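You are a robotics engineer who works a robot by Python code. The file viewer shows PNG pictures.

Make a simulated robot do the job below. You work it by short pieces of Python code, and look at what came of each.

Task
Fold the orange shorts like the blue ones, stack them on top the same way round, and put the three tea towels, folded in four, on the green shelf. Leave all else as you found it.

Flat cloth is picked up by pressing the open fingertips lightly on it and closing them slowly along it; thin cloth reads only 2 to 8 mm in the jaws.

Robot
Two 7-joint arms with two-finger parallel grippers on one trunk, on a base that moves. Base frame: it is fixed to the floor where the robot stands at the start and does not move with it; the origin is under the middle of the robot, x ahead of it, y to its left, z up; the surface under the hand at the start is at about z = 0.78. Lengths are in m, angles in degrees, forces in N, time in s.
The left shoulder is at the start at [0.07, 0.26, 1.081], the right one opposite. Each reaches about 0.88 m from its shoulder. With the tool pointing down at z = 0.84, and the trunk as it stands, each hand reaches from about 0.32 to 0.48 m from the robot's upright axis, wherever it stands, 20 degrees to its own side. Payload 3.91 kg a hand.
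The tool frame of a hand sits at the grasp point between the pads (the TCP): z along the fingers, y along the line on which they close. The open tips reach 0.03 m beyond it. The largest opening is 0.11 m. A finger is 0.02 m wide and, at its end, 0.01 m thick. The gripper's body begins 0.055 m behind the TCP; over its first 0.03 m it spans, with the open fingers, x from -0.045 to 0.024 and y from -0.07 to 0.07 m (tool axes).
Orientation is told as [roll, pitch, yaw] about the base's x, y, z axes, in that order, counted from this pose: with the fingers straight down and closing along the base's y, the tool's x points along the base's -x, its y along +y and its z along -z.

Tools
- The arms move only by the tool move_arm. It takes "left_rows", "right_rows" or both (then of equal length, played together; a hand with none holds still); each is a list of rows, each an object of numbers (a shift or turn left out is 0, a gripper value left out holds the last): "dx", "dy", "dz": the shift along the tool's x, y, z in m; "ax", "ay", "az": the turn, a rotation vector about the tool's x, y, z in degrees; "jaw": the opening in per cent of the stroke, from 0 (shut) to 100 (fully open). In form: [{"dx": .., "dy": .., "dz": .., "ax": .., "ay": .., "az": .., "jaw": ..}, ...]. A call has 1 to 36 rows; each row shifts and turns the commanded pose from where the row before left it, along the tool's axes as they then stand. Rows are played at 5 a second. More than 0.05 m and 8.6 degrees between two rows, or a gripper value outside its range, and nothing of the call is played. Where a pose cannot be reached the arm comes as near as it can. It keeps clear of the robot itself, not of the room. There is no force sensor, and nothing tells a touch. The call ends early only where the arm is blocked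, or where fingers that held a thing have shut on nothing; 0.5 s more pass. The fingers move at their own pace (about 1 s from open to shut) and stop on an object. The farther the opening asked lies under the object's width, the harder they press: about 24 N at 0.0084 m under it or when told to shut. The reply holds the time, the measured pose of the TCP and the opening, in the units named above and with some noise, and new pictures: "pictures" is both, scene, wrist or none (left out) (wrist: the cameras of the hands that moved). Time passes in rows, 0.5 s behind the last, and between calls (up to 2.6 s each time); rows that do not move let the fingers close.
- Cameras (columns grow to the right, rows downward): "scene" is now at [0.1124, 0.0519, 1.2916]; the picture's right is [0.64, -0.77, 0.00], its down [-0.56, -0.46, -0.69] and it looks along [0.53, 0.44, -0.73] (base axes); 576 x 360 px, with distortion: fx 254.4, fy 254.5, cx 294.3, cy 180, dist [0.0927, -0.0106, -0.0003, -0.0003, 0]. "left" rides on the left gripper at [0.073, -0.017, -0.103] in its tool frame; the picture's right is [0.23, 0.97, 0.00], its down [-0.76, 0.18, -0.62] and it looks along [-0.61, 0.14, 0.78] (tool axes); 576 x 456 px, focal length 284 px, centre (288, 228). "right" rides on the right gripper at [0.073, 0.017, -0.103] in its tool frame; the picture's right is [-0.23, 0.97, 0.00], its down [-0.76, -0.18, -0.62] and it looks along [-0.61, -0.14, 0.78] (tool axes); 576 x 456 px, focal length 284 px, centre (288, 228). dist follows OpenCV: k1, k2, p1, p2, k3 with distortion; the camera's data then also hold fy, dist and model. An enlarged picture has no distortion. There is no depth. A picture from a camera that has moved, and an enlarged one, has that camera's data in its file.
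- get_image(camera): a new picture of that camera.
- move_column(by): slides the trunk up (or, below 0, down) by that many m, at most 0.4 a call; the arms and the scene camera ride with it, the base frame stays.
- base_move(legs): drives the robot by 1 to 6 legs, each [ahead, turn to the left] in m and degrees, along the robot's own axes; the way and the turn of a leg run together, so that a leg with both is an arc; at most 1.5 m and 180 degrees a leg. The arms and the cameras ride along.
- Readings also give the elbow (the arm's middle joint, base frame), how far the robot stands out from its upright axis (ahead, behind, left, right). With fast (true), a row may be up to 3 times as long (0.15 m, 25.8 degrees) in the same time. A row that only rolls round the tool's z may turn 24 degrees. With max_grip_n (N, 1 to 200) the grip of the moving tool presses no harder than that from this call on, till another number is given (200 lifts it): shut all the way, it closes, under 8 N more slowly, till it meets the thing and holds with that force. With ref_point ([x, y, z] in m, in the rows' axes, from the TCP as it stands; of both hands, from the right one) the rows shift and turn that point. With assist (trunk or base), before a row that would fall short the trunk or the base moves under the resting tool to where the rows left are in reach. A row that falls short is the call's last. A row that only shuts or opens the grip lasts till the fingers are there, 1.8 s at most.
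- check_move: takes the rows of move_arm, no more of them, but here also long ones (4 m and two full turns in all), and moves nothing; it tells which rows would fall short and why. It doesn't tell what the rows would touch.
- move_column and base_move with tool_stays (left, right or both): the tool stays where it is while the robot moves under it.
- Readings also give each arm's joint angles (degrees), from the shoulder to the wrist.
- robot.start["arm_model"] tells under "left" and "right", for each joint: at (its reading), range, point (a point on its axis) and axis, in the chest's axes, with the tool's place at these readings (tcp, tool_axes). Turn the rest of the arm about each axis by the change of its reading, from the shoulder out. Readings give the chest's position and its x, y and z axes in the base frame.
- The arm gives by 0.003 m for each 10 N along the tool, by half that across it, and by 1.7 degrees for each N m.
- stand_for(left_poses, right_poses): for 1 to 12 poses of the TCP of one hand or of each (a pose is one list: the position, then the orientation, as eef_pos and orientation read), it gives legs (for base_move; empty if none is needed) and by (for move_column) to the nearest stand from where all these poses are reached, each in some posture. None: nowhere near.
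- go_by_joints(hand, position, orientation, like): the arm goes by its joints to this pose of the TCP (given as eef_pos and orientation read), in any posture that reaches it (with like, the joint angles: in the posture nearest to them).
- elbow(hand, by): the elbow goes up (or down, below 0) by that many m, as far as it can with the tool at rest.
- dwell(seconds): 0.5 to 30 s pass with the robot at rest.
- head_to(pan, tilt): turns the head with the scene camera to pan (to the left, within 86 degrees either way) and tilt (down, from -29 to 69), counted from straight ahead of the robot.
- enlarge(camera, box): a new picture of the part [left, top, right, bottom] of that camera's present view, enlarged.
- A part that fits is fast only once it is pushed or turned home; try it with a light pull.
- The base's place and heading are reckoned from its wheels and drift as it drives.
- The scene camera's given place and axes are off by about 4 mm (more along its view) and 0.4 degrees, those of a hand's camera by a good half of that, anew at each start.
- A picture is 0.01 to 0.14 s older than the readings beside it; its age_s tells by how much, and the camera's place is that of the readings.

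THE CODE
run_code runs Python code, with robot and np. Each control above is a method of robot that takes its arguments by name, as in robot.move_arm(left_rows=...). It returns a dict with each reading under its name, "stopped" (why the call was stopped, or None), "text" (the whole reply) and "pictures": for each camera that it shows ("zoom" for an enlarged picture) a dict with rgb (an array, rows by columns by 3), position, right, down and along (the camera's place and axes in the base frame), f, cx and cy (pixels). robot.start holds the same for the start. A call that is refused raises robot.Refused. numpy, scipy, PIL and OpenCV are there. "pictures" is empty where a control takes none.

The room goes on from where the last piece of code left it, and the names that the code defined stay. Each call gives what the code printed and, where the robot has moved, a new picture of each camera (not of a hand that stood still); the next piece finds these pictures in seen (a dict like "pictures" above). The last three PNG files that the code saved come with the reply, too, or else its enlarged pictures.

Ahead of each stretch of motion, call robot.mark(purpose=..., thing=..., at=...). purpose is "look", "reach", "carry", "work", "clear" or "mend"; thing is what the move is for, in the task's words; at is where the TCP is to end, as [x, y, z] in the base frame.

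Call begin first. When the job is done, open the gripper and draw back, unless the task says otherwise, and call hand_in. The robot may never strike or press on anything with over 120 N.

Request:
begin()

```text
The code runs in /workdir/runs/start0.
clock: 0.0
left_eef_pos: [0.3641, 0.5184, 0.9516]
left_orientation: [0.1, 0.2, 0.3]
left_opening: 0.11
left_joint angles: [-10.6, 120.9, 7.9, 119.3, -70.7, 24.1, 128.8]
left_elbow: [0.1369, 0.582, 1.271]
right_eef_pos: [0.451, 0.0733, 1.0053]
right_orientation: [0.0, 0.0, -0.1]
right_opening: 0.11
right_joint angles: [141.4, -14.7, -125.5, 91.7, -35.7, 47.8, -155.6]
right_elbow: [0.308, -0.14, 1.351]
trunk travel left (down, up): [-0.591, 0.349]
robot x, y, heading: [-0.0001, 0.0007, 0.2]
stands out: [0.5, 0.28, 0.67, 0.33]
chest position: [0.0002, 0.0003, 1.0813]
chest axes: [[1.0, 0.0, -0.0001], [0.0, 1.0, -0.0003], [0.0001, 0.0003, 1.0]]
head pan, tilt: [39.7, 46.7]
at 0 s; pictures: scene, right, left
```

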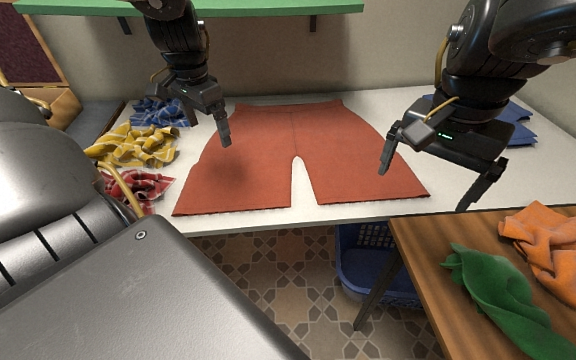

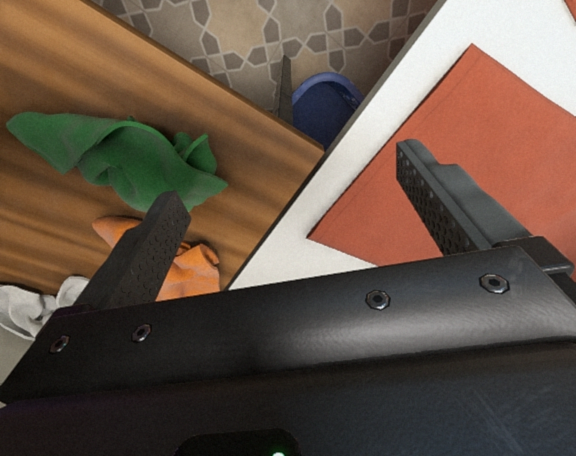

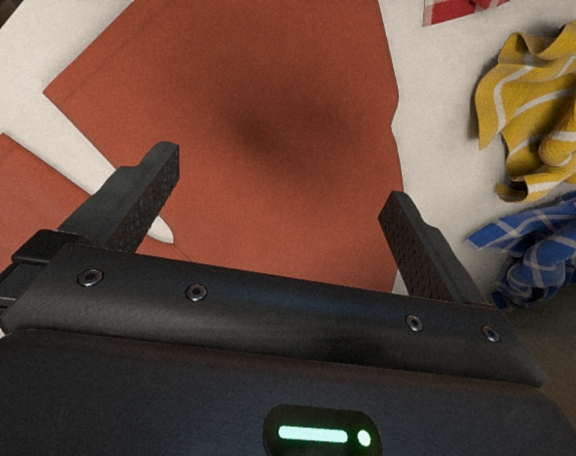

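```python
import json
s=robot.start
for k,v in s.items():
    if k not in('pictures',): print(k, v)
print({k:{kk:(vv if kk!='rgb' else vv.shape) for kk,vv in v.items()} for k,v in s['pictures'].items()})
from PIL import Image
r=robot.enlarge(camera='scene',box=[60,60,260,240])
print(r['text'])
r=robot.enlarge(camera='scene',box=[400,70,576,180])
r=robot.enlarge(camera='scene',box=[160,70,440,245])
```

```text
stopped None
text clock: 0.0
left_eef_pos: [0.3641, 0.5184, 0.9516]
left_orientation: [0.1, 0.2, 0.3]
left_opening: 0.11
left_joint angles: [-10.6, 120.9, 7.9, 119.3, -70.7, 24.1, 128.8]
left_elbow: [0.1369, 0.582, 1.271]
right_eef_pos: [0.451, 0.0733, 1.0053]
right_orientation: [0.0, 0.0, -0.1]
right_opening: 0.11
right_joint angles: [141.4, -14.7, -125.5, 91.7, -35.7, 47.8, -155.6]
right_elbow: [0.308, -0.14, 1.351]
trunk travel left (down, up): [-0.591, 0.349]
robot x, y, heading: [-0.0001, 0.0007, 0.2]
stands out: [0.5, 0.28, 0.67, 0.33]
chest position: [0.0002, 0.0003, 1.0813]
chest axes: [[1.0, 0.0, -0.0001], [0.0, 1.0, -0.0003], [0.0001, 0.0003, 1.0]]
head pan, tilt: [39.7, 46.7]
clock 0.0
left_eef_pos [0.3641, 0.5184, 0.9516]
left_orientation [0.1, 0.2, 0.3]
left_opening 0.11
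left_joint angles [-10.6, 120.9, 7.9, 119.3, -70.7, 24.1, 128.8]
left_elbow [0.1369, 0.582, 1.271]
right_eef_pos [0.451, 0.0733, 1.0053]
right_orientation [0.0, 0.0, -0.1]
right_opening 0.11
right_joint angles [141.4, -14.7, -125.5, 91.7, -35.7, 47.8, -155.6]
right_elbow [0.308, -0.14, 1.351]
trunk travel left (down, up) [-0.591, 0.349]
robot x, y, heading [-0.0001, 0.0007, 0.2]
stands out [0.5, 0.28, 0.67, 0.33]
chest position [0.0002, 0.0003, 1.0813]
chest axes [[1.0, 0.0, -0.0001], [0.0, 1.0, -0.0003], [0.0001, 0.0003, 1.0]]
head pan, tilt [39.7, 46.7]
arm_model {'left': {'at': [-10.56, 120.94, 7.91, 119.31, -70.7, 24.15, 128.8], 'range': [[-66.0, 170.0], [-23.0, 147.0], [-147.0, 147.0], [2.0, 144.0], [-84.0, 84.0], [-115.0, 115.0], [-172.0, 172.0]], 'point': [[0.0699, 0.1875, 0.0001], [0.0699, 0.2598, 0.0002], [0.0806, 0.3572, 0.0576], [0.1364, 0.5821, 0.1895], [0.3447, 0.4925, 0.1315], [0.3643, 0.5175, 0.0607], [0.3642, 0.5176, 0.0057]], 'axis': [[0.0, -1.0, -0.0003], [0.9831, 0.0001, -0.1832], [-0.0942, -0.8576, -0.5057], [-0.0203, 0.5095, -0.8602], [-0.5693, -0.7132, -0.4089], [-0.7824, 0.6228, 0.0031], [0.0026, -0.0018, 1.0]], 'slides': [False, False, False, False, False, False, False], 'tcp': [0.3638, 0.5178, -0.1293], 'tool_axes': [[-1.0, -0.0049, 0.0026], [-0.0049, 1.0, 0.0018], [-0.0026, 0.0018, -1.0]]}, 'right': {'at': [141.43, -14.67, -125.52, 91.73, -35.73, 47.78, -155.64], 'range': [[-66.0, 170.0], [-23.0, 147.0], [-147.0, 147.0], [2.0, 144.0], [-84.0, 84.0], [-115.0, 115.0], [-172.0, 172.0]], 'point': [[0.0699, -0.1881, 0.0], [0.0699, -0.2605, 0.0], [0.1383, -0.2317, 0.0859], [0.3081, -0.1403, 0.2701], [0.3985, 0.0492, 0.1664], [0.4508, 0.0728, 0.1143], [0.4508, 0.0728, 0.0593]], 'axis': [[0.0, -1.0, -0.0003], [0.782, 0.0002, -0.6233], [0.603, 0.253, 0.7566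], [-0.7282, 0.562, 0.3924], [0.6126, 0.2767, 0.7404], [-0.4116, 0.9114, -0.0001], [-0.0001, -0.0002, -1.0]], 'slides': [False, False, False, False, False, False, False], 'tcp': [0.4508, 0.0728, -0.0757], 'tool_axes': [[-1.0, 0.001, 0.0001], [0.001, 1.0, -0.0002], [-0.0001, -0.0002, -1.0]]}}
{'scene': {'position': array([0.1124, 0.0519, 1.2916]), 'right': array([ 6.383e-01, -7.698e-01,  1.000e-04]), 'down': array([-0.56  , -0.4645, -0.686 ]), 'along': array([ 0.5282,  0.4378, -0.7276]), 'f': 254.4, 'cx': 294.3, 'cy': 180.0, 'fy': 254.5, 'dist': array([ 0.0927, -0.0106, -0.0003, -0.0003,  0.    ]), 'model': 'radial', 'age_s': 0.04, 'rgb': (360, 576, 3)}, 'right': {'position': array([0.3777, 0.0897, 1.1081]), 'right': array([ 0.228 ,  0.9736, -0.0019]), 'down': array([ 0.7617, -0.1771,  0.6233]), 'along': array([ 0.6066, -0.1435, -0.782 ]), 'f': 283.9, 'cx': 288.0, 'cy': 228.0, 'age_s': 0.038, 'rgb': (456, 576, 3)}, 'left': {'position': array([0.292 , 0.5016, 1.0555]), 'right': array([-0.232 ,  0.9727,  0.0011]), 'down': array([0.7626, 0.1812, 0.6211]), 'along': array([ 0.6039,  0.1449, -0.7838]), 'f': 283.9, 'cx': 288.0, 'cy': 228.0, 'age_s': 0.034, 'rgb': (456, 576, 3)}}
2.02 times; it has an f, cx and cy of its own
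at 0 s; pictures: 002_zoom.png, 003_zoom.png, 004_zoom.png
```

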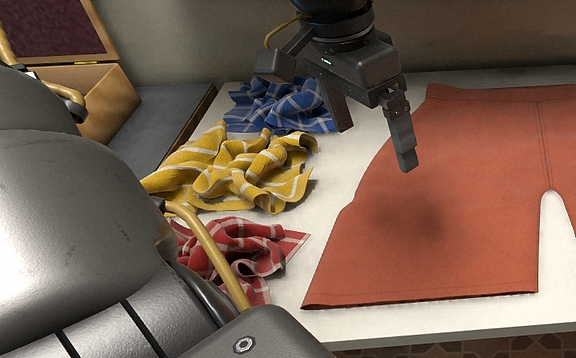

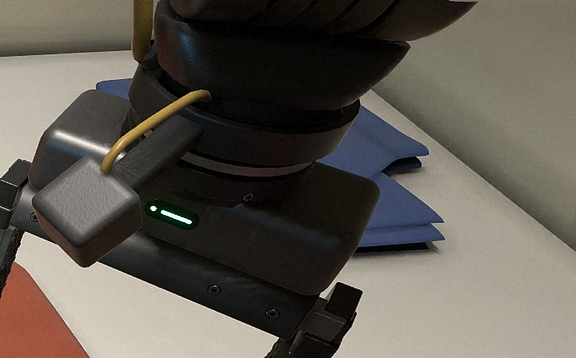

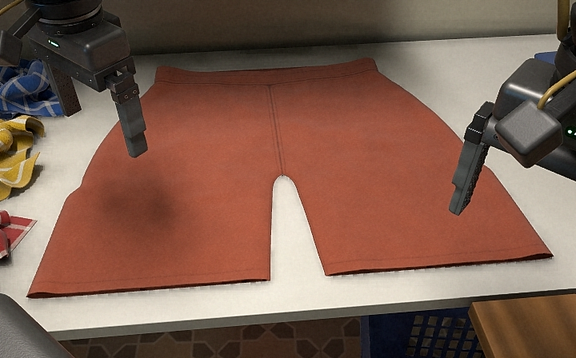

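```python
import cv2
from scipy.spatial.transform import Rotation as Rot
def K(p): return np.array([[p['f'],0,p['cx']],[0,p.get('fy',p['f']),p['cy']],[0,0,1.]])
def Dd(p): return np.array(p.get('dist',np.zeros(5)),float)
def Rm(p): return np.array([p['right'],p['down'],p['along']],float)
def ray(p,u,v):
    x=cv2.undistortPoints(np.array([[[u,v]]],float),K(p),Dd(p))[0,0]
    d=Rm(p).T@np.array([x[0],x[1],1]);return d/np.linalg.norm(d)
def unp(p,u,v,z=0.78):
    d=ray(p,u,v);o=np.array(p['position']);return o+d*(z-o[2])/d[2]
def proj(p,P):
    P=np.atleast_2d(np.array(P,float));c=(P-p['position'])@Rm(p).T
    z=np.maximum(c[:,2],1e-3);x=c[:,0]/z;y=c[:,1]/z
    k1,k2,p1,p2,k3=Dd(p);r2=x*x+y*y;ra=1+k1*r2+k2*r2*r2+k3*r2**3
    xd=x*ra+2*p1*x*y+p2*(r2+2*x*x);yd=y*ra+p1*(r2+2*y*y)+2*p2*x*y
    uv=np.stack([p['f']*xd+p['cx'],p.get('fy',p['f'])*yd+p['cy']],1)
    uv[(c[:,2]<0.01)|(r2>4)]=-1000
    return uv
def tri(obs):
    A=np.zeros((3,3));b=np.zeros(3)
    for p,u,v in obs:
        d=ray(p,u,v);M=np.eye(3)-np.outer(d,d);A+=M;b+=M@p['position']
    X=np.linalg.solve(A,b)
    return X,[np.round(proj(p,X)[0]-[u,v],1) for p,u,v in obs]
S0=robot.start['pictures']
sc=S0['scene']
for n,(u,v) in dict(edgeL=(190,232),edgeR=(390,216),edgeRR=(570,202),hemLL=(172,215),hemLR=(291,207),hemRL=(317,204),hemRR=(431,196),wL=(236,104),wR=(342,99),crotch=(297,155),backL=(130,100),backR=(525,85),backM=(290,95),wood=(390,218),blue1=(536,143),blue2=(532,116),blue3=(424,96)).items():
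    print(n,unp(sc,u,v).round(3))
print(tri([(sc,431,196),(S0['right'],307,237)]))
print(tri([(sc,317,204),(S0['right'],472,43),(S0['left'],3,132)]))
print(tri([(sc,291,207),(S0['left'],43,93)]))
```

```text
edgeL [0.206 0.439 0.78 ]
edgeR [0.539 0.106 0.78 ]
edgeRR [ 0.846 -0.19   0.78 ]
hemLL [0.208 0.512 0.78 ]
hemLR [0.407 0.307 0.78 ]
hemRL [0.456 0.262 0.78 ]
hemRR [0.663 0.056 0.78 ]
wL [0.647 0.781 0.78 ]
wR [0.934 0.493 0.78 ]
crotch [0.569 0.42  0.78 ]
backL [0.409 1.088 0.78 ]
backR [ 1.437 -0.003  0.78 ]
backM [0.83  0.669 0.78 ]
wood [0.534 0.104 0.78 ]
blue1 [ 1.058 -0.097  0.78 ]
blue2 [ 1.213 -0.062  0.78 ]
blue3 [1.143 0.259 0.78 ]
(array([0.6332764 , 0.05594585, 0.80715062]), [array([-0.3,  0. ]), array([-0.3,  0.4])])
(array([0.45012639, 0.25733833, 0.78420137]), [array([0.2, 1.4]), array([3.4, 1.7]), array([-0.8,  0.1])])
(array([0.40389674, 0.30477984, 0.78364346]), [array([-0.2,  0.2]), array([-0.1,  0.8])])
at 0 s; pictures: none, as the robot has not moved
```

```python
robot.mark(purpose='look',thing='green shelf and tea towels',at=[0.3641,0.5184,0.9516])
A=robot.head_to(pan=55,tilt=20)['pictures']['scene']
Image.fromarray(A['rgb']).resize((1152,720),Image.LANCZOS).save('a.png')
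robot.mark(purpose='look',thing='blue shorts',at=[0.451,0.0733,1.0053])
B=robot.head_to(pan=-10,tilt=38)['pictures']['scene']
Image.fromarray(B['rgb']).resize((1152,720),Image.LANCZOS).save('b.png')
print(A['position'],B['position'])
```

```text
[0.1042 0.0777 1.3332] [ 0.1362 -0.0149  1.3045]
at 3 s; pictures: scene, a.png, b.png
```

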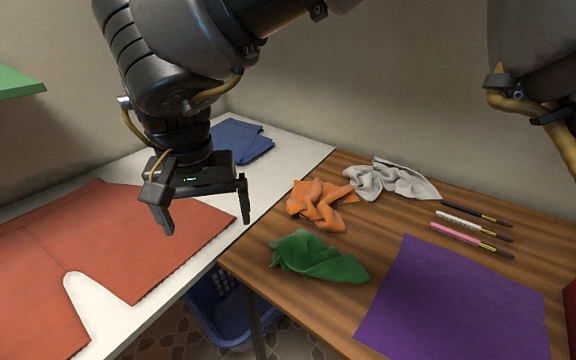

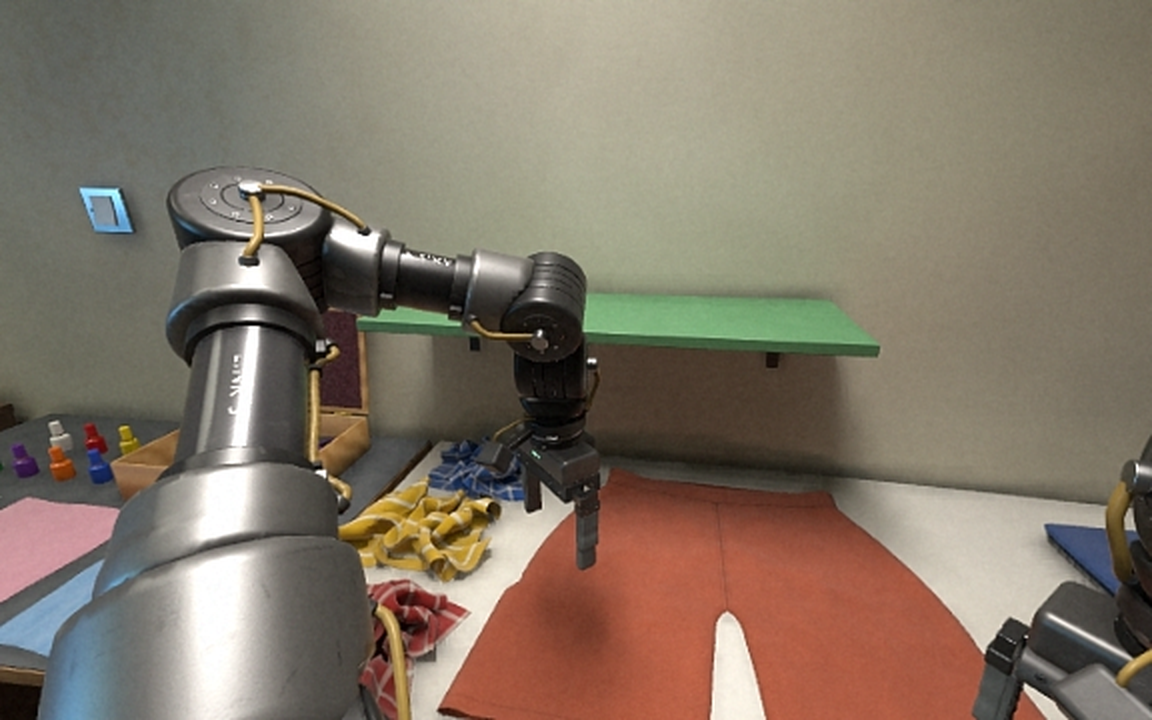

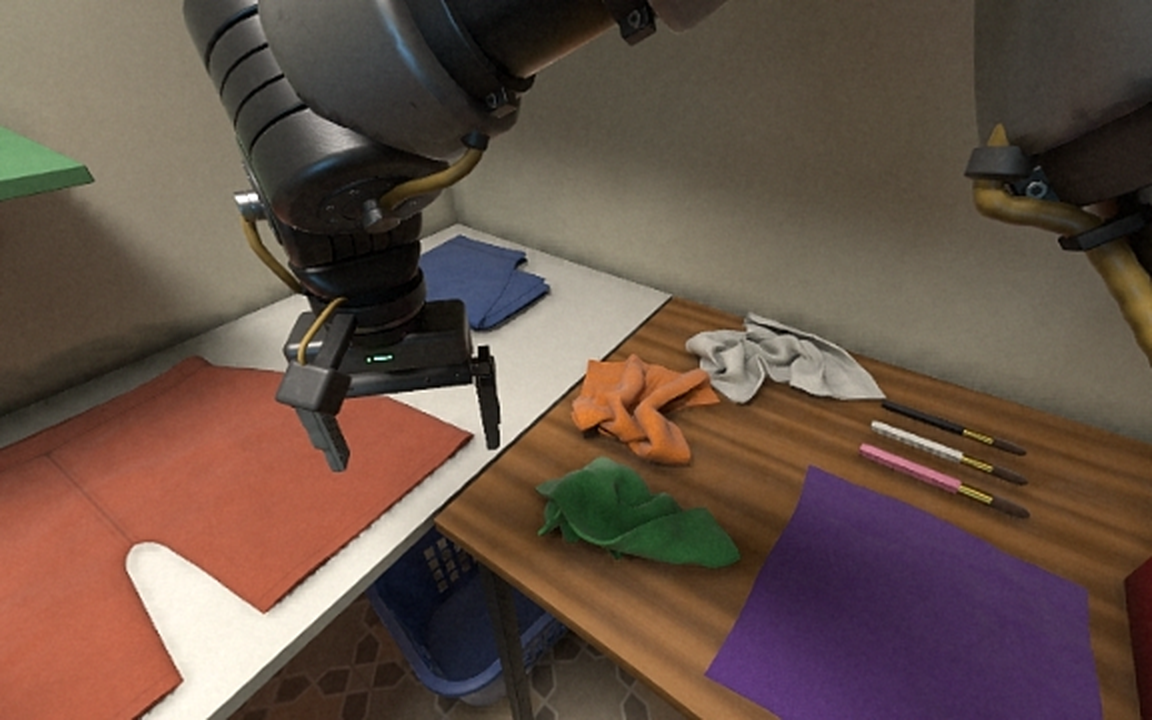

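```python
Z1=robot.enlarge(camera='scene',box=[195,105,295,175])['pictures']['zoom']
Image.fromarray(Z1['rgb']).resize((1152,int(1152*Z1['rgb'].shape[0]/Z1['rgb'].shape[1])),Image.LANCZOS).save('z.png')
e1=unp(sc,190,232);e2=unp(B,335.5,147.5);print(e1,e2,np.degrees(np.arctan2(*(e1-e2)[1::-1])))
TH=np.radians(45.0)
def setT(th):
    global TH,U,V,RT
    TH=np.radians(th);U=np.array([np.cos(TH),np.sin(TH),0]);V=np.array([-np.sin(TH),np.cos(TH),0]);RT=np.array([U,V,[0,0,1]]).T
setT(45)
def T2B(p): return np.array(p,float)@RT.T
def B2T(p): return np.array(p,float)@RT
def ut(p,u,v,z=0.78): return B2T(unp(p,u,v,z)).round(4)
from PIL import ImageDraw
def ortho(p,ur=(0.3,1.15),vr=(-1.15,0.65),z=0.78,res=700,grid=0.1,fn=None):
    H=int((ur[1]-ur[0])*res);W=int((vr[1]-vr[0])*res)
    uu=ur[1]-np.arange(H)/res;vv=vr[1]-np.arange(W)/res
    UU,VV=np.meshgrid(uu,vv,indexing='ij')
    P=T2B(np.stack([UU.ravel(),VV.ravel(),np.full(UU.size,z)],1))
    uv=proj(p,P).reshape(H,W,2).astype(np.float32)
    im=Image.fromarray(cv2.remap(p['rgb'],uv[...,0],uv[...,1],cv2.INTER_CUBIC))
    if grid:
        d=ImageDraw.Draw(im,'RGBA')
        for a in np.arange(np.ceil(ur[0]/grid-1e-6)*grid,ur[1],grid):
            y=(ur[1]-a)*res;d.line([0,y,W,y],fill=(0,255,255,70));d.text((2,y+1),'%.2f'%a,fill=(255,255,0,255))
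        for a in np.arange(np.ceil(vr[0]/grid-1e-6)*grid,vr[1],grid):
            x=(vr[1]-a)*res;d.line([x,0,x,H],fill=(0,255,255,70));d.text((x+2,2),'%.2f'%a,fill=(255,255,0,255))
    if fn: im.save(fn)
    return im
ortho(sc,fn='o1.png');ortho(B,ur=(-0.3,1.15),vr=(-1.2,0.2),fn='o2.png')
```

```text
[0.2063476 0.4388208 0.78     ] [ 0.97853673 -0.33133665  0.78      ] 135.0754737252127
at 3 s; pictures: z.png, o1.png, o2.png
```

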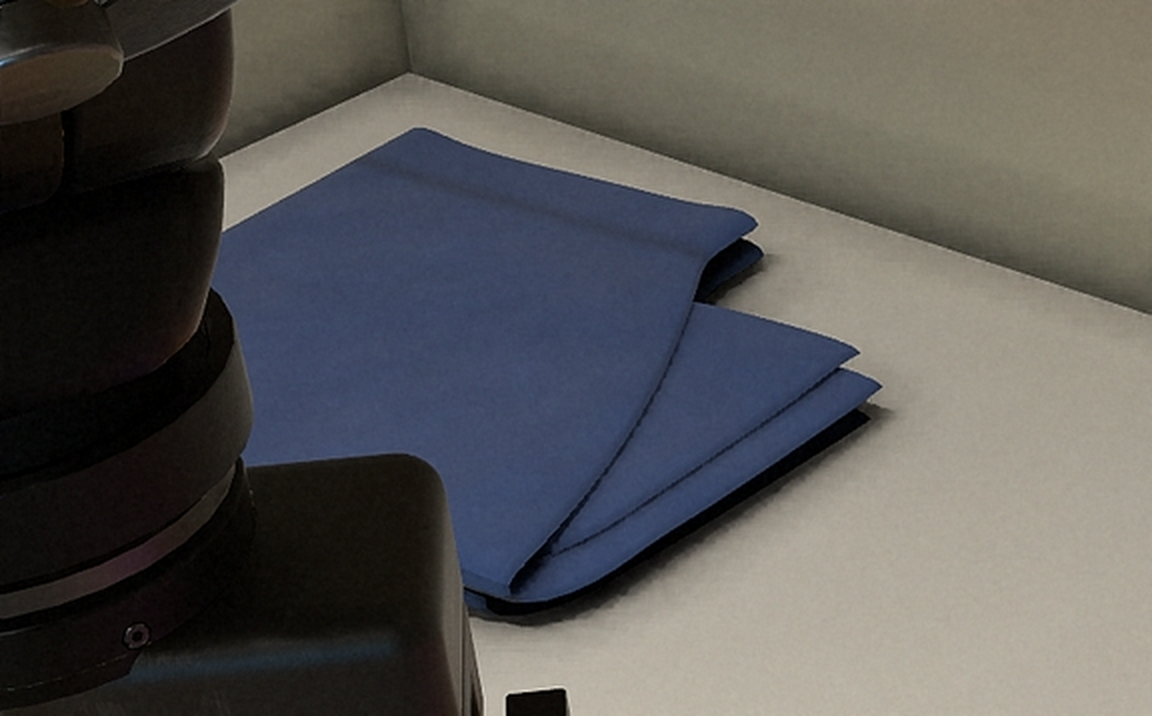

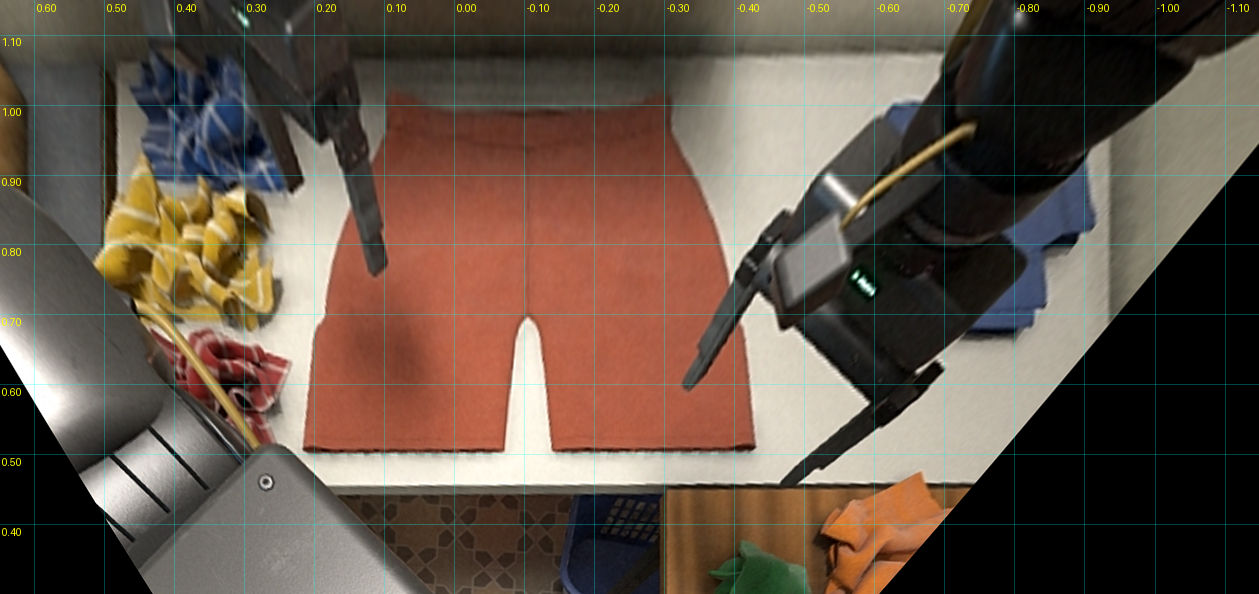

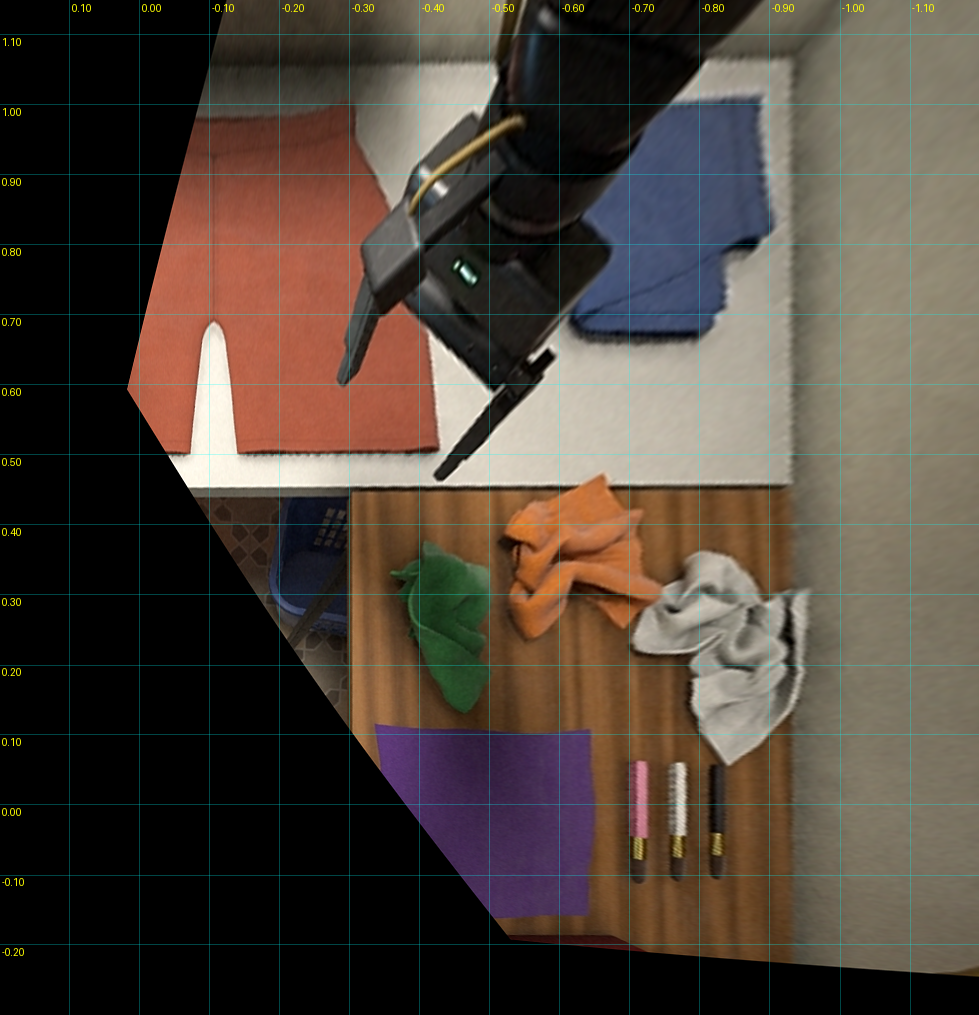

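```python
def up(p,fn,s=2,gain=1.0):
    a=np.clip(p['rgb'].astype(float)*gain,0,255).astype(np.uint8)
    Image.fromarray(a).resize((int(a.shape[1]*s),int(a.shape[0]*s)),Image.LANCZOS).save(fn)
def zoom(cam,box,fn=None,s=2,gain=1.0):
    z=robot.enlarge(camera=cam,box=[int(b) for b in box])['pictures']['zoom']
    if fn: up(z,fn,s,gain)
    return z
Z2=zoom('scene',[225,115,285,165],'z2.png',2,1.8)
print(Z2['rgb'].shape,Z2['f'])
print('shelf FR top',[ (B2T(x[0]),x[1]) for x in [tri([(A,439.5,173),(B,44,83),(sc,363,3.5)])]])
for z in (1.08,1.1,1.12,1.14): print(z,ut(A,439.5,173,z),ut(A,415,150,z),ut(A,180,161,z),ut(B,44,83,z))
```

```text
(358, 576, 3) 1834.7
shelf FR top [(array([ 0.82894227, -0.27524271,  1.11854769]), [array([-0.9,  0. ]), array([-1.9, -1.4]), array([1.2, 1.5])])]
1.08 [ 0.9554 -0.3239  1.08  ] [ 1.2672 -0.3304  1.08  ] [0.9402 0.5422 1.08  ] [ 0.9684 -0.3085  1.08  ]
1.1 [ 0.8901 -0.2998  1.1   ] [ 1.1773 -0.3058  1.1   ] [0.8761 0.4979 1.1   ] [ 0.8898 -0.2905  1.1   ]
1.12 [ 0.8248 -0.2757  1.12  ] [ 1.0873 -0.2812  1.12  ] [0.812  0.4536 1.12  ] [ 0.8112 -0.2725  1.12  ]
1.14 [ 0.7595 -0.2516  1.14  ] [ 0.9974 -0.2566  1.14  ] [0.7479 0.4093 1.14  ] [ 0.7325 -0.2546  1.14  ]
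at 3 s; pictures: z2.png
```

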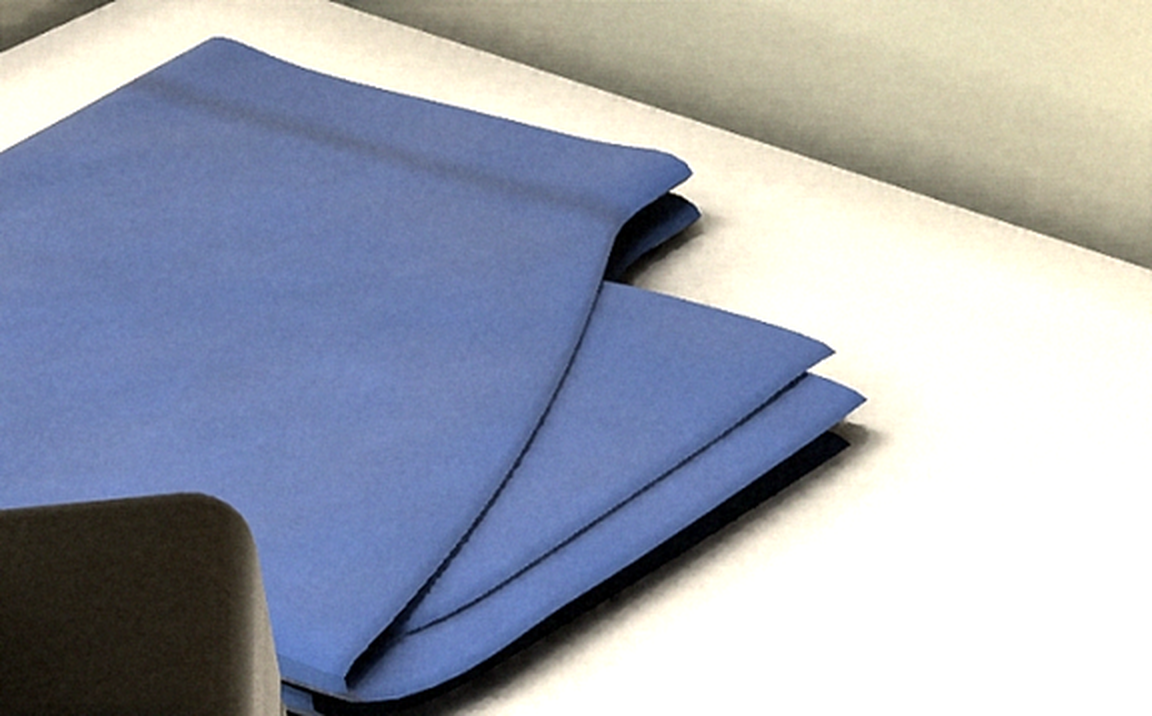

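```python
from scipy.optimize import least_squares
AM=robot.start['arm_model']
def rv(a,ang):
    a=np.array(a,float);a/=np.linalg.norm(a);c,s=np.cos(ang),np.sin(ang)
    Kx=np.array([[0,-a[2],a[1]],[a[2],0,-a[0]],[-a[1],a[0],0]]);return np.eye(3)+s*Kx+(1-c)*Kx@Kx
_M={h:dict(at=np.array(AM[h]['at']),pt=np.array(AM[h]['point']),ax=np.array(AM[h]['axis'])/np.linalg.norm(AM[h]['axis'],axis=1,keepdims=True),rg=np.array(AM[h]['range']),tcp=np.array(AM[h]['tcp']),ta=np.array(AM[h]['tool_axes']).T) for h in AM}
def fk(h,q,full=False):
    m=_M[h];R=np.eye(3);t=np.zeros(3);pts=[];axs=[]
    for i in range(7):
        pts.append(R@m['pt'][i]+t);axs.append(R@m['ax'][i])
        Ri=rv(m['ax'][i],np.radians(q[i]-m['at'][i]));ti=m['pt'][i]-Ri@m['pt'][i]
        t=R@ti+t;R=R@Ri
    p=R@m['tcp']+t;Rt=R@m['ta']
    return (p,Rt,np.array(pts),np.array(axs)) if full else (p,Rt)
R0=np.diag([-1.,1,-1])
def ori2R(o): return Rot.from_euler('xyz',o,degrees=True).as_matrix()@R0
def R2ori(R): return Rot.from_matrix(R@R0.T).as_euler('xyz',degrees=True)
def ik(h,p,R,q0,it=60,mg=2.0):
    m=_M[h];lo=m['rg'][:,0]+mg;hi=m['rg'][:,1]-mg;q=np.clip(np.array(q0,float),lo,hi)
    for k in range(it):
        pp,RR,pts,axs=fk(h,q,True)
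        e=np.r_[p-pp,0.25*Rot.from_matrix(R@RR.T).as_rotvec()]
        if np.linalg.norm(e)<5e-4: break
        J=np.vstack([np.cross(axs,pp-pts).T,0.25*axs.T]);w=np.ones(7)
        for _ in range(3):
            Jw=J*w;dq=np.degrees(Jw.T@np.linalg.solve(Jw@Jw.T+4e-4*np.eye(6),e))
            bad=((q>=hi-1e-6)&(dq>0))|((q<=lo+1e-6)&(dq<0))
            if not bad.any():break
            w[bad]=0
        mx=np.abs(dq).max()
        if mx>20:dq*=20/mx
        q=np.clip(q+dq,lo,hi)
    return q,np.linalg.norm(e)
rng=np.random.default_rng(0)
def ik_any(h,p,R,n=8):
    m=_M[h];out=[]
    for k in range(n):
        q0=rng.uniform(m['rg'][:,0],m['rg'][:,1])*0.8
        q,e=ik(h,p,R,q0)
        if e<2e-3: out.append(q)
    return out
for h in('left','right'):
    p,R,pts,axs=fk(h,np.zeros(7),True);print(h,p.round(3),'\n',R.round(2),'\n',pts.round(3),'\n',axs.round(2))
import time;t=time.time()
for zc in (1.08,1.2,1.3):
  for tilt in (0,30,60):
    s=''
    for x in np.arange(0.25,0.95,0.05):
        s+='#' if ik_any('right',np.array([x,-0.2,0.80-zc]),ori2R([0,-tilt,0]),5) else '.'
    print(zc,tilt,s)
print(time.time()-t)
print(ori2R([0,-30,0]))
```

```text
left [ 0.07   0.26  -0.878] 
 [[-1. -0. -0.]
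 [-0.  1.  0.]
 [ 0.  0. -1.]] 
 [[ 0.07   0.188  0.   ]
 [ 0.07   0.26   0.   ]
 [ 0.07   0.26  -0.113]
 [ 0.101  0.26  -0.378]
 [ 0.07   0.26  -0.61 ]
 [ 0.07   0.26  -0.688]
 [ 0.07   0.26  -0.743]] 
 [[ 0. -1. -0.]
 [ 1.  0.  0.]
 [-0. -0.  1.]
 [ 0. -1. -0.]
 [ 1.  0.  0.]
 [ 0. -1. -0.]
 [ 0. -0.  1.]]
right [ 0.07  -0.26  -0.878] 
 [[-1. -0.  0.]
 [-0.  1.  0.]
 [-0.  0. -1.]] 
 [[ 0.07  -0.188  0.   ]
 [ 0.07  -0.26  -0.   ]
 [ 0.07  -0.26  -0.114]
 [ 0.101 -0.26  -0.378]
 [ 0.07  -0.26  -0.611]
 [ 0.07  -0.26  -0.688]
 [ 0.07  -0.26  -0.743]] 
 [[ 0. -1. -0.]
 [-1.  0. -0.]
 [ 0.  0. -1.]
 [ 0. -1. -0.]
 [-1.  0. -0.]
 [ 0. -1. -0.]
 [ 0.  0. -1.]]
1.08 0 .....######...
1.08 30 ......######..
1.08 60 .....########.
1.2 0 ....######....
1.2 30 ..##########..
1.2 60 #############.
1.3 0 #########.....
1.3 30 ###########...
1.3 60 ###########...
6.299491882324219
[[-0.8660254  0.         0.5      ]
 [ 0.         1.         0.       ]
 [-0.5        0.        -0.8660254]]
at 3 s; pictures: none, as the robot has not moved
```

```python
def sf(L=None,Rr=None):
    kw={}
    if L: kw['left_poses']=[list(map(float,T2B(p[:3])))+[p[3],p[4],p[5]+45] for p in L]
    if Rr: kw['right_poses']=[list(map(float,T2B(p[:3])))+[p[3],p[4],p[5]+45] for p in Rr]
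    r=robot.stand_for(**kw);print(r['text'])
    return r
r=sf(Rr=[[0.82,-0.72,0.83,0,0,-45]]);print(r.keys())
r=sf(Rr=[[0.82,-0.72,0.83,0,-45,-45]])
r=sf(Rr=[[0.95,-0.85,0.83,0,-60,-45]])
r=sf(Rr=[[0.95,-0.3,0.81,0,-30,0]],L=[[0.95,0.1,0.81,0,-30,0]])
r=sf(Rr=[[0.95,-0.3,0.81,0,0,0]],L=[[0.95,0.1,0.81,0,0,0]])
```

```text
legs: [[0.0, 45.0], [0.3182, 0.0], [0.0, 15.0]]
by: 0.0
dict_keys(['stopped', 'text', 'legs', 'by', 'pictures'])
legs: [[0.0, 45.0], [0.3182, 0.0], [0.0, -15.0]]
by: 0.0
legs: [[0.0, 45.0], [0.3182, 0.0], [0.0, 15.0]]
by: -0.1
legs: [[0.0, 45.0], [0.3182, 0.0], [0.0, -15.0]]
by: 0.0
legs: [[0.0, 53.1], [0.375, 0.0], [0.0, -23.1]]
by: 0.0
at 3 s; pictures: scene
```

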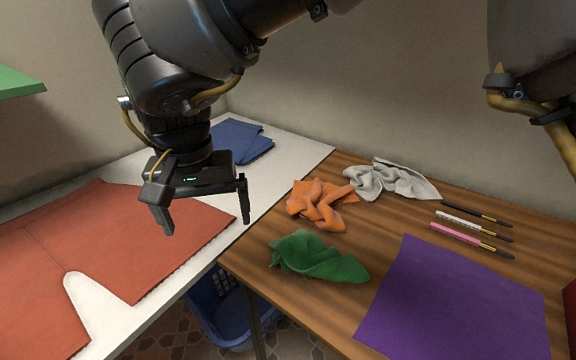

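```python
last={}
def upd(r):
    global last
    last=r
    if r.get('stopped'): print('STOPPED',r['stopped'])
    return r
robot.mark(purpose='reach',thing='orange shorts',at=[0.32,0.32,1.2])
r=upd(robot.move_column(by=0.22))
r=upd(robot.base_move(legs=[[0,44.8]]))
print(r['text'])
robot.mark(purpose='look',thing='floor before the table',at=[0.32,0.32,1.2])
C=upd(robot.head_to(pan=0,tilt=69))['pictures']['scene'];up(C,'a.png')
```

```text
clock: 9.8
left_eef_pos: [-0.1032, 0.6251, 1.1719]
left_orientation: [0.1, 0.2, 44.8]
left_opening: 0.11
left_joint angles: [-10.6, 121.0, 7.8, 119.3, -70.6, 24.2, 128.8]
left_elbow: [-0.311, 0.511, 1.491]
right_eef_pos: [0.2708, 0.3689, 1.2248]
right_orientation: [0.0, 0.0, 44.5]
right_opening: 0.11
right_joint angles: [136.0, -12.5, -117.1, 89.9, -50.5, 44.7, -162.5]
right_elbow: [0.343, 0.125, 1.554]
trunk travel left (down, up): [-0.812, 0.128]
robot x, y, heading: [0.0004, -0.0023, 44.3]
stands out: [0.5, 0.28, 0.67, 0.33]
chest position: [0.0005, 0.0004, 1.3018]
chest axes: [[0.713, 0.7012, -0.0005], [-0.7012, 0.713, 0.0001], [0.0004, 0.0003, 1.0]]
head pan, tilt: [-10.0, 37.9]
at 11 s; pictures: scene, right, left, a.png
```

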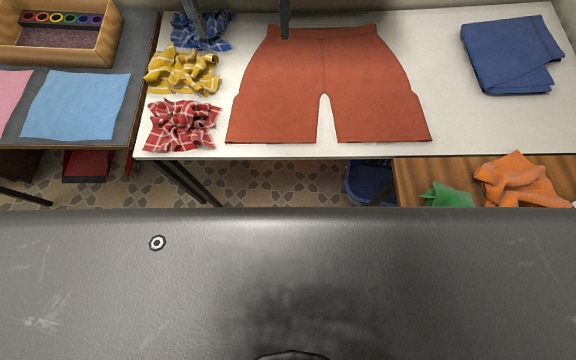

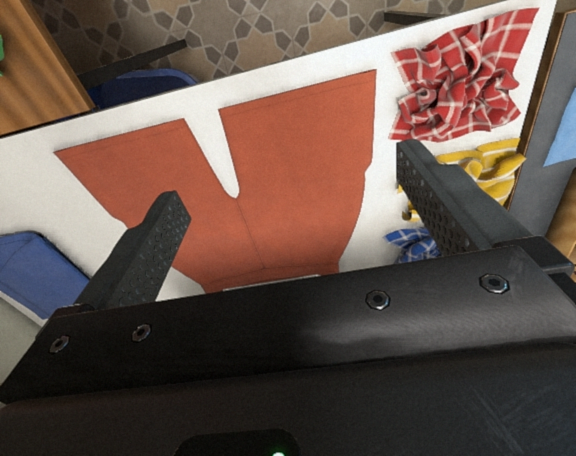

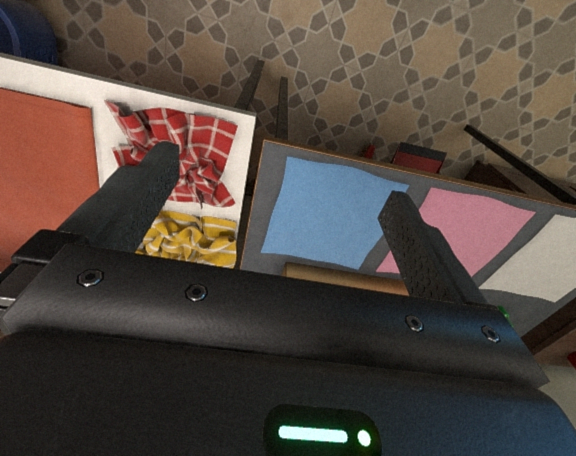

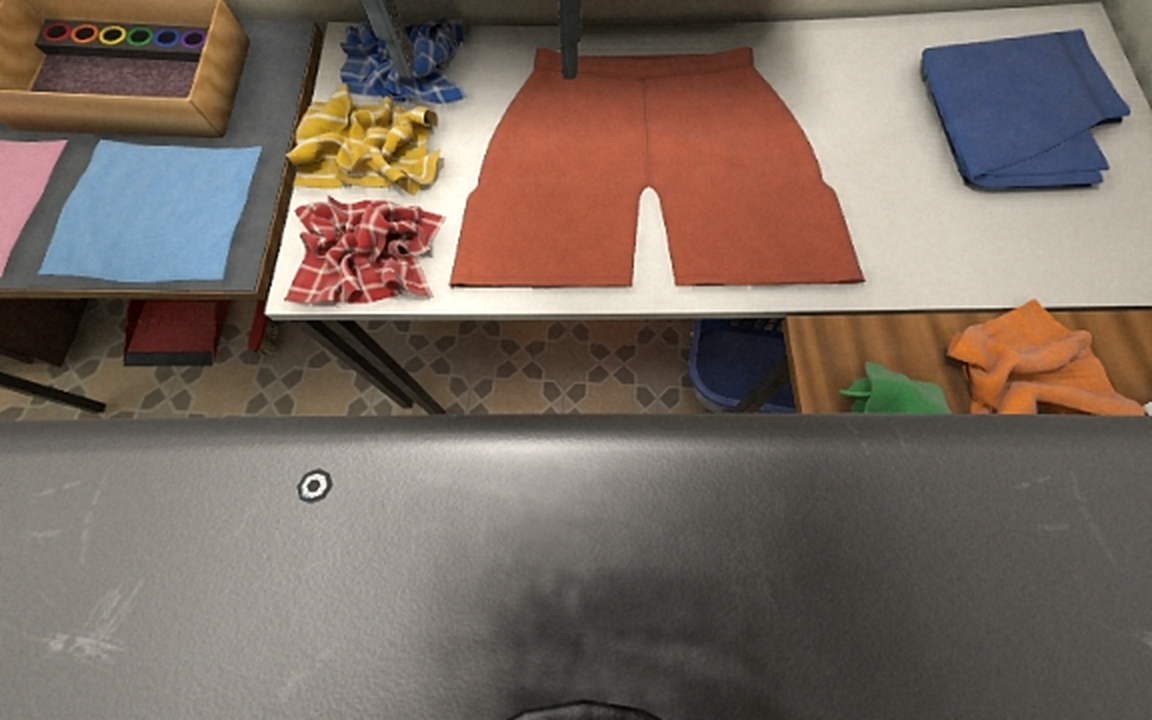

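```python
Z3=zoom('scene',[450,5,576,105],'z1.png',2.4,1.4)
Z4=zoom('scene',[470,48,566,108],'z2.png',2,1.8)
Z5=zoom('scene',[130,0,250,160],'z3.png',3,1.1)
print(Z3['rgb'].shape,Z5['rgb'].shape)
```

```text
(358, 576, 3) (358, 576, 3)
at 11 s; pictures: z1.png, z2.png, z3.png
```

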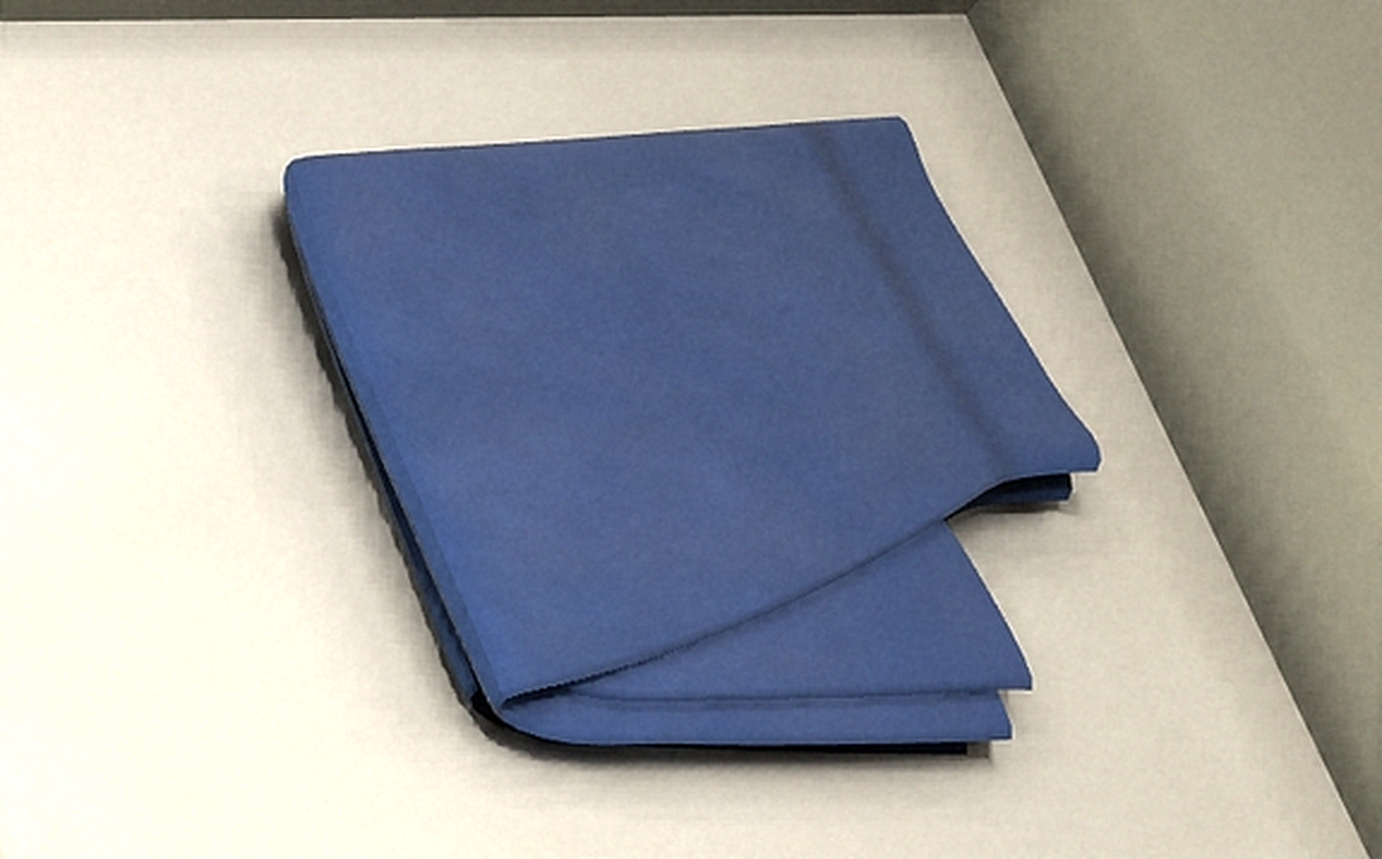

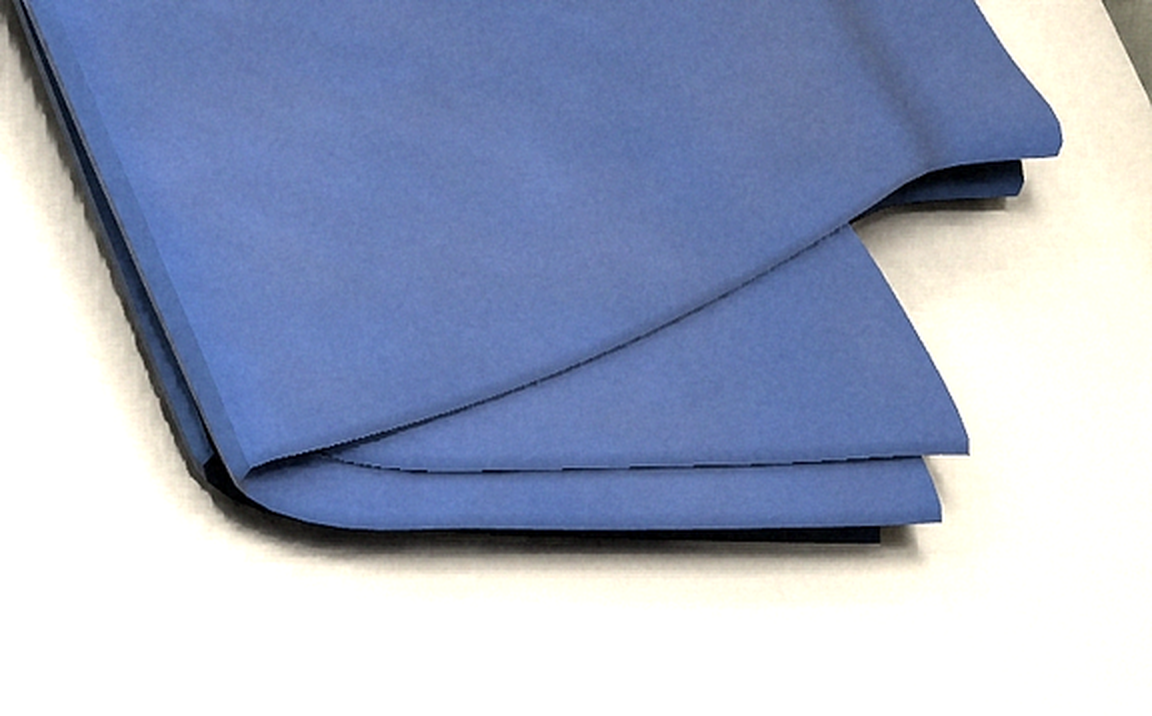

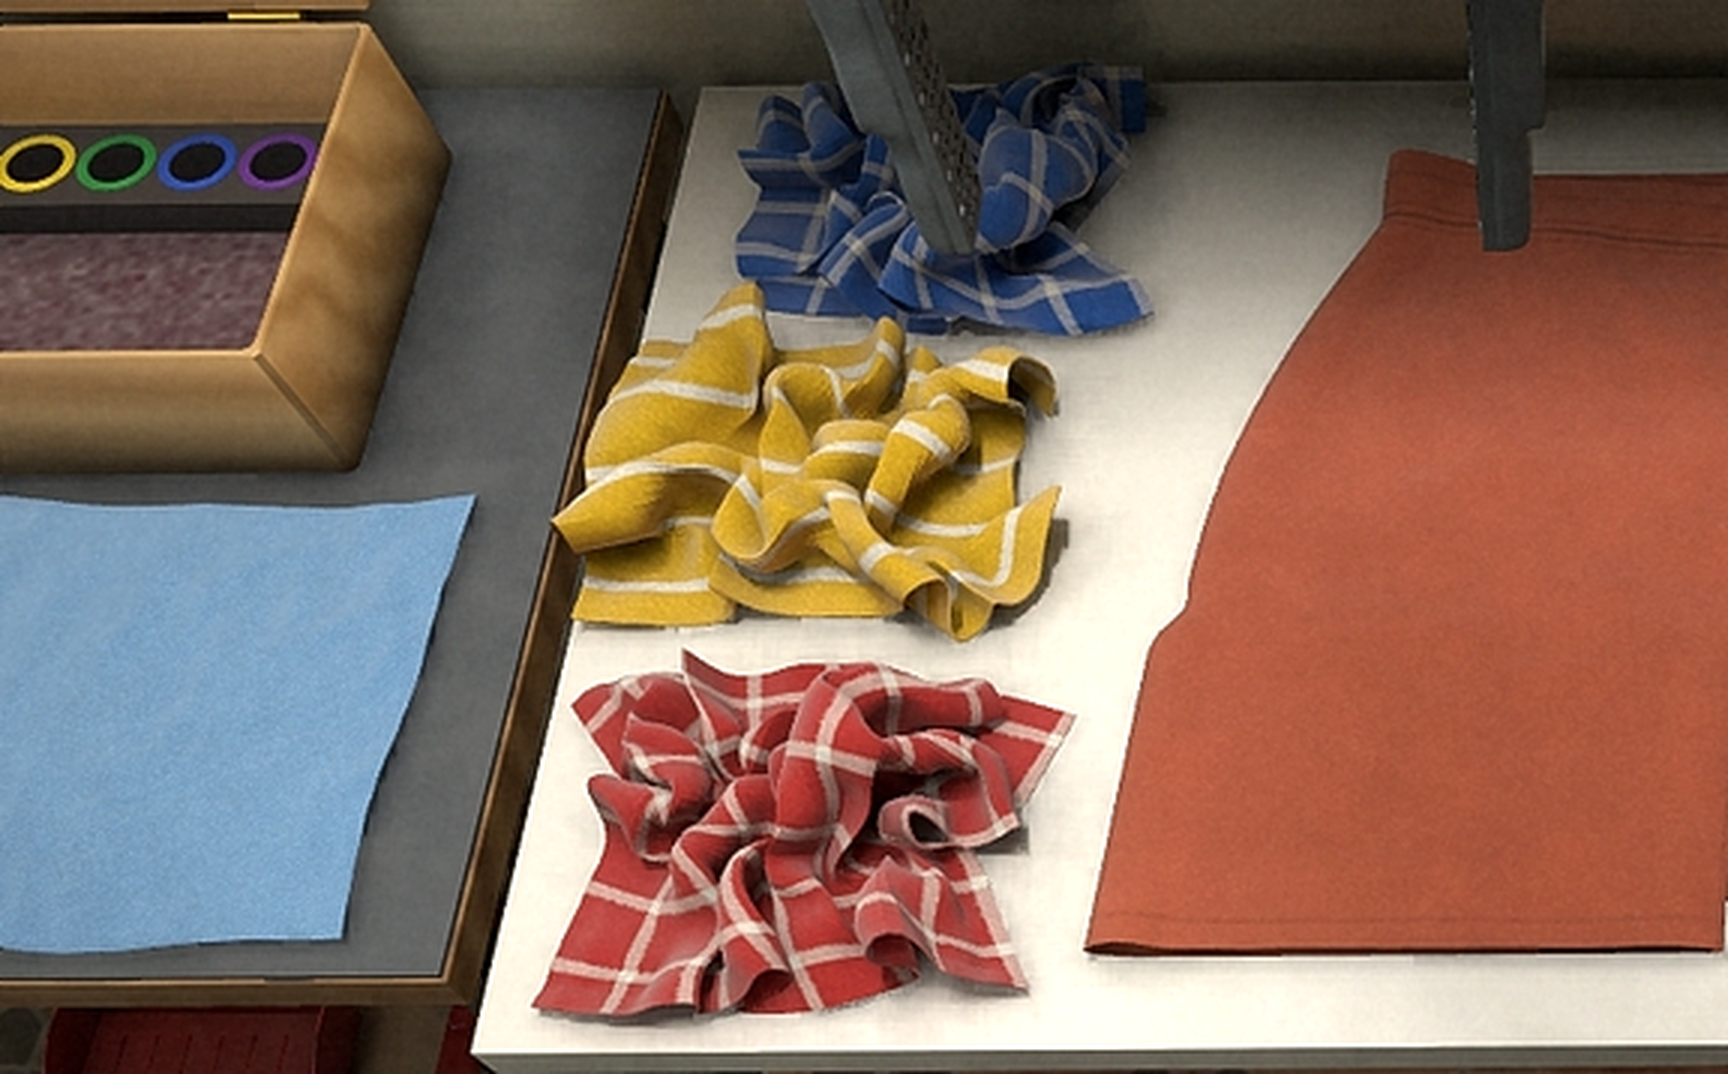

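```python
def trit(obs):
    X,e=tri(obs);return B2T(X).round(4),[list(x) for x in e]
print('table corner',trit([(Z1,410/2,73/2),(Z3,967/2.4,14/2.4)]),ut(Z1,410/2,73/2),ut(Z3,967/2.4,14/2.4))
for n,a,b in [('waist top',(692,174),(1059,154)),('waist low',(700,214),(1020,193)),('leg1',(834,351),(969,454)),('leg2',(866,400),(941,522)),('leg3',(849,444),(880,542)),('foldcorner',(346,683),(248,474))]:
    print(n,trit([(Z2,a[0]/2,a[1]/2),(Z4,b[0]/2,b[1]/2)]))
print('backright',trit([(Z2,218/2,37/2),(Z3,902/2.4,118/2.4)]))
Z6=zoom('scene',[455,50,515,100],'z1.png',2.4,2.2)
Z7=zoom('scene',[440,10,510,70],'z2.png',2.4,2.2)
```

```text
table corner (array([ 1.0825, -0.9477,  0.7679]), [[np.float64(1.3), np.float64(-1.1)], [np.float64(-2.2), np.float64(0.4)]]) [ 1.059 -0.926  0.78 ] [ 1.0666 -0.9342  0.78  ]
waist top (array([ 0.7953, -0.8818,  0.7913]), [[np.float64(1.5), np.float64(-1.1)], [np.float64(-2.8), np.float64(0.2)]])
waist low (array([ 0.7945, -0.883 ,  0.7773]), [[np.float64(1.3), np.float64(-1.0)], [np.float64(-2.5), np.float64(0.1)]])
leg1 (array([ 0.6875, -0.8171,  0.7925]), [[np.float64(1.1), np.float64(-0.7)], [np.float64(-1.9), np.float64(0.0)]])
leg2 (array([ 0.6695, -0.8085,  0.7864]), [[np.float64(1.0), np.float64(-0.7)], [np.float64(-1.7), np.float64(0.0)]])
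leg3 (array([ 0.675 , -0.8065,  0.7713]), [[np.float64(0.9), np.float64(-0.7)], [np.float64(-1.7), np.float64(0.0)]])
foldcorner (array([ 0.6838, -0.618 ,  0.7906]), [[np.float64(1.4), np.float64(-1.4)], [np.float64(-2.3), np.float64(0.3)]])
backright (array([ 0.9842, -0.8643,  0.7944]), [[np.float64(1.6), np.float64(-1.3)], [np.float64(-1.8), np.float64(0.3)]])
at 11 s; pictures: z1.png, z2.png
```

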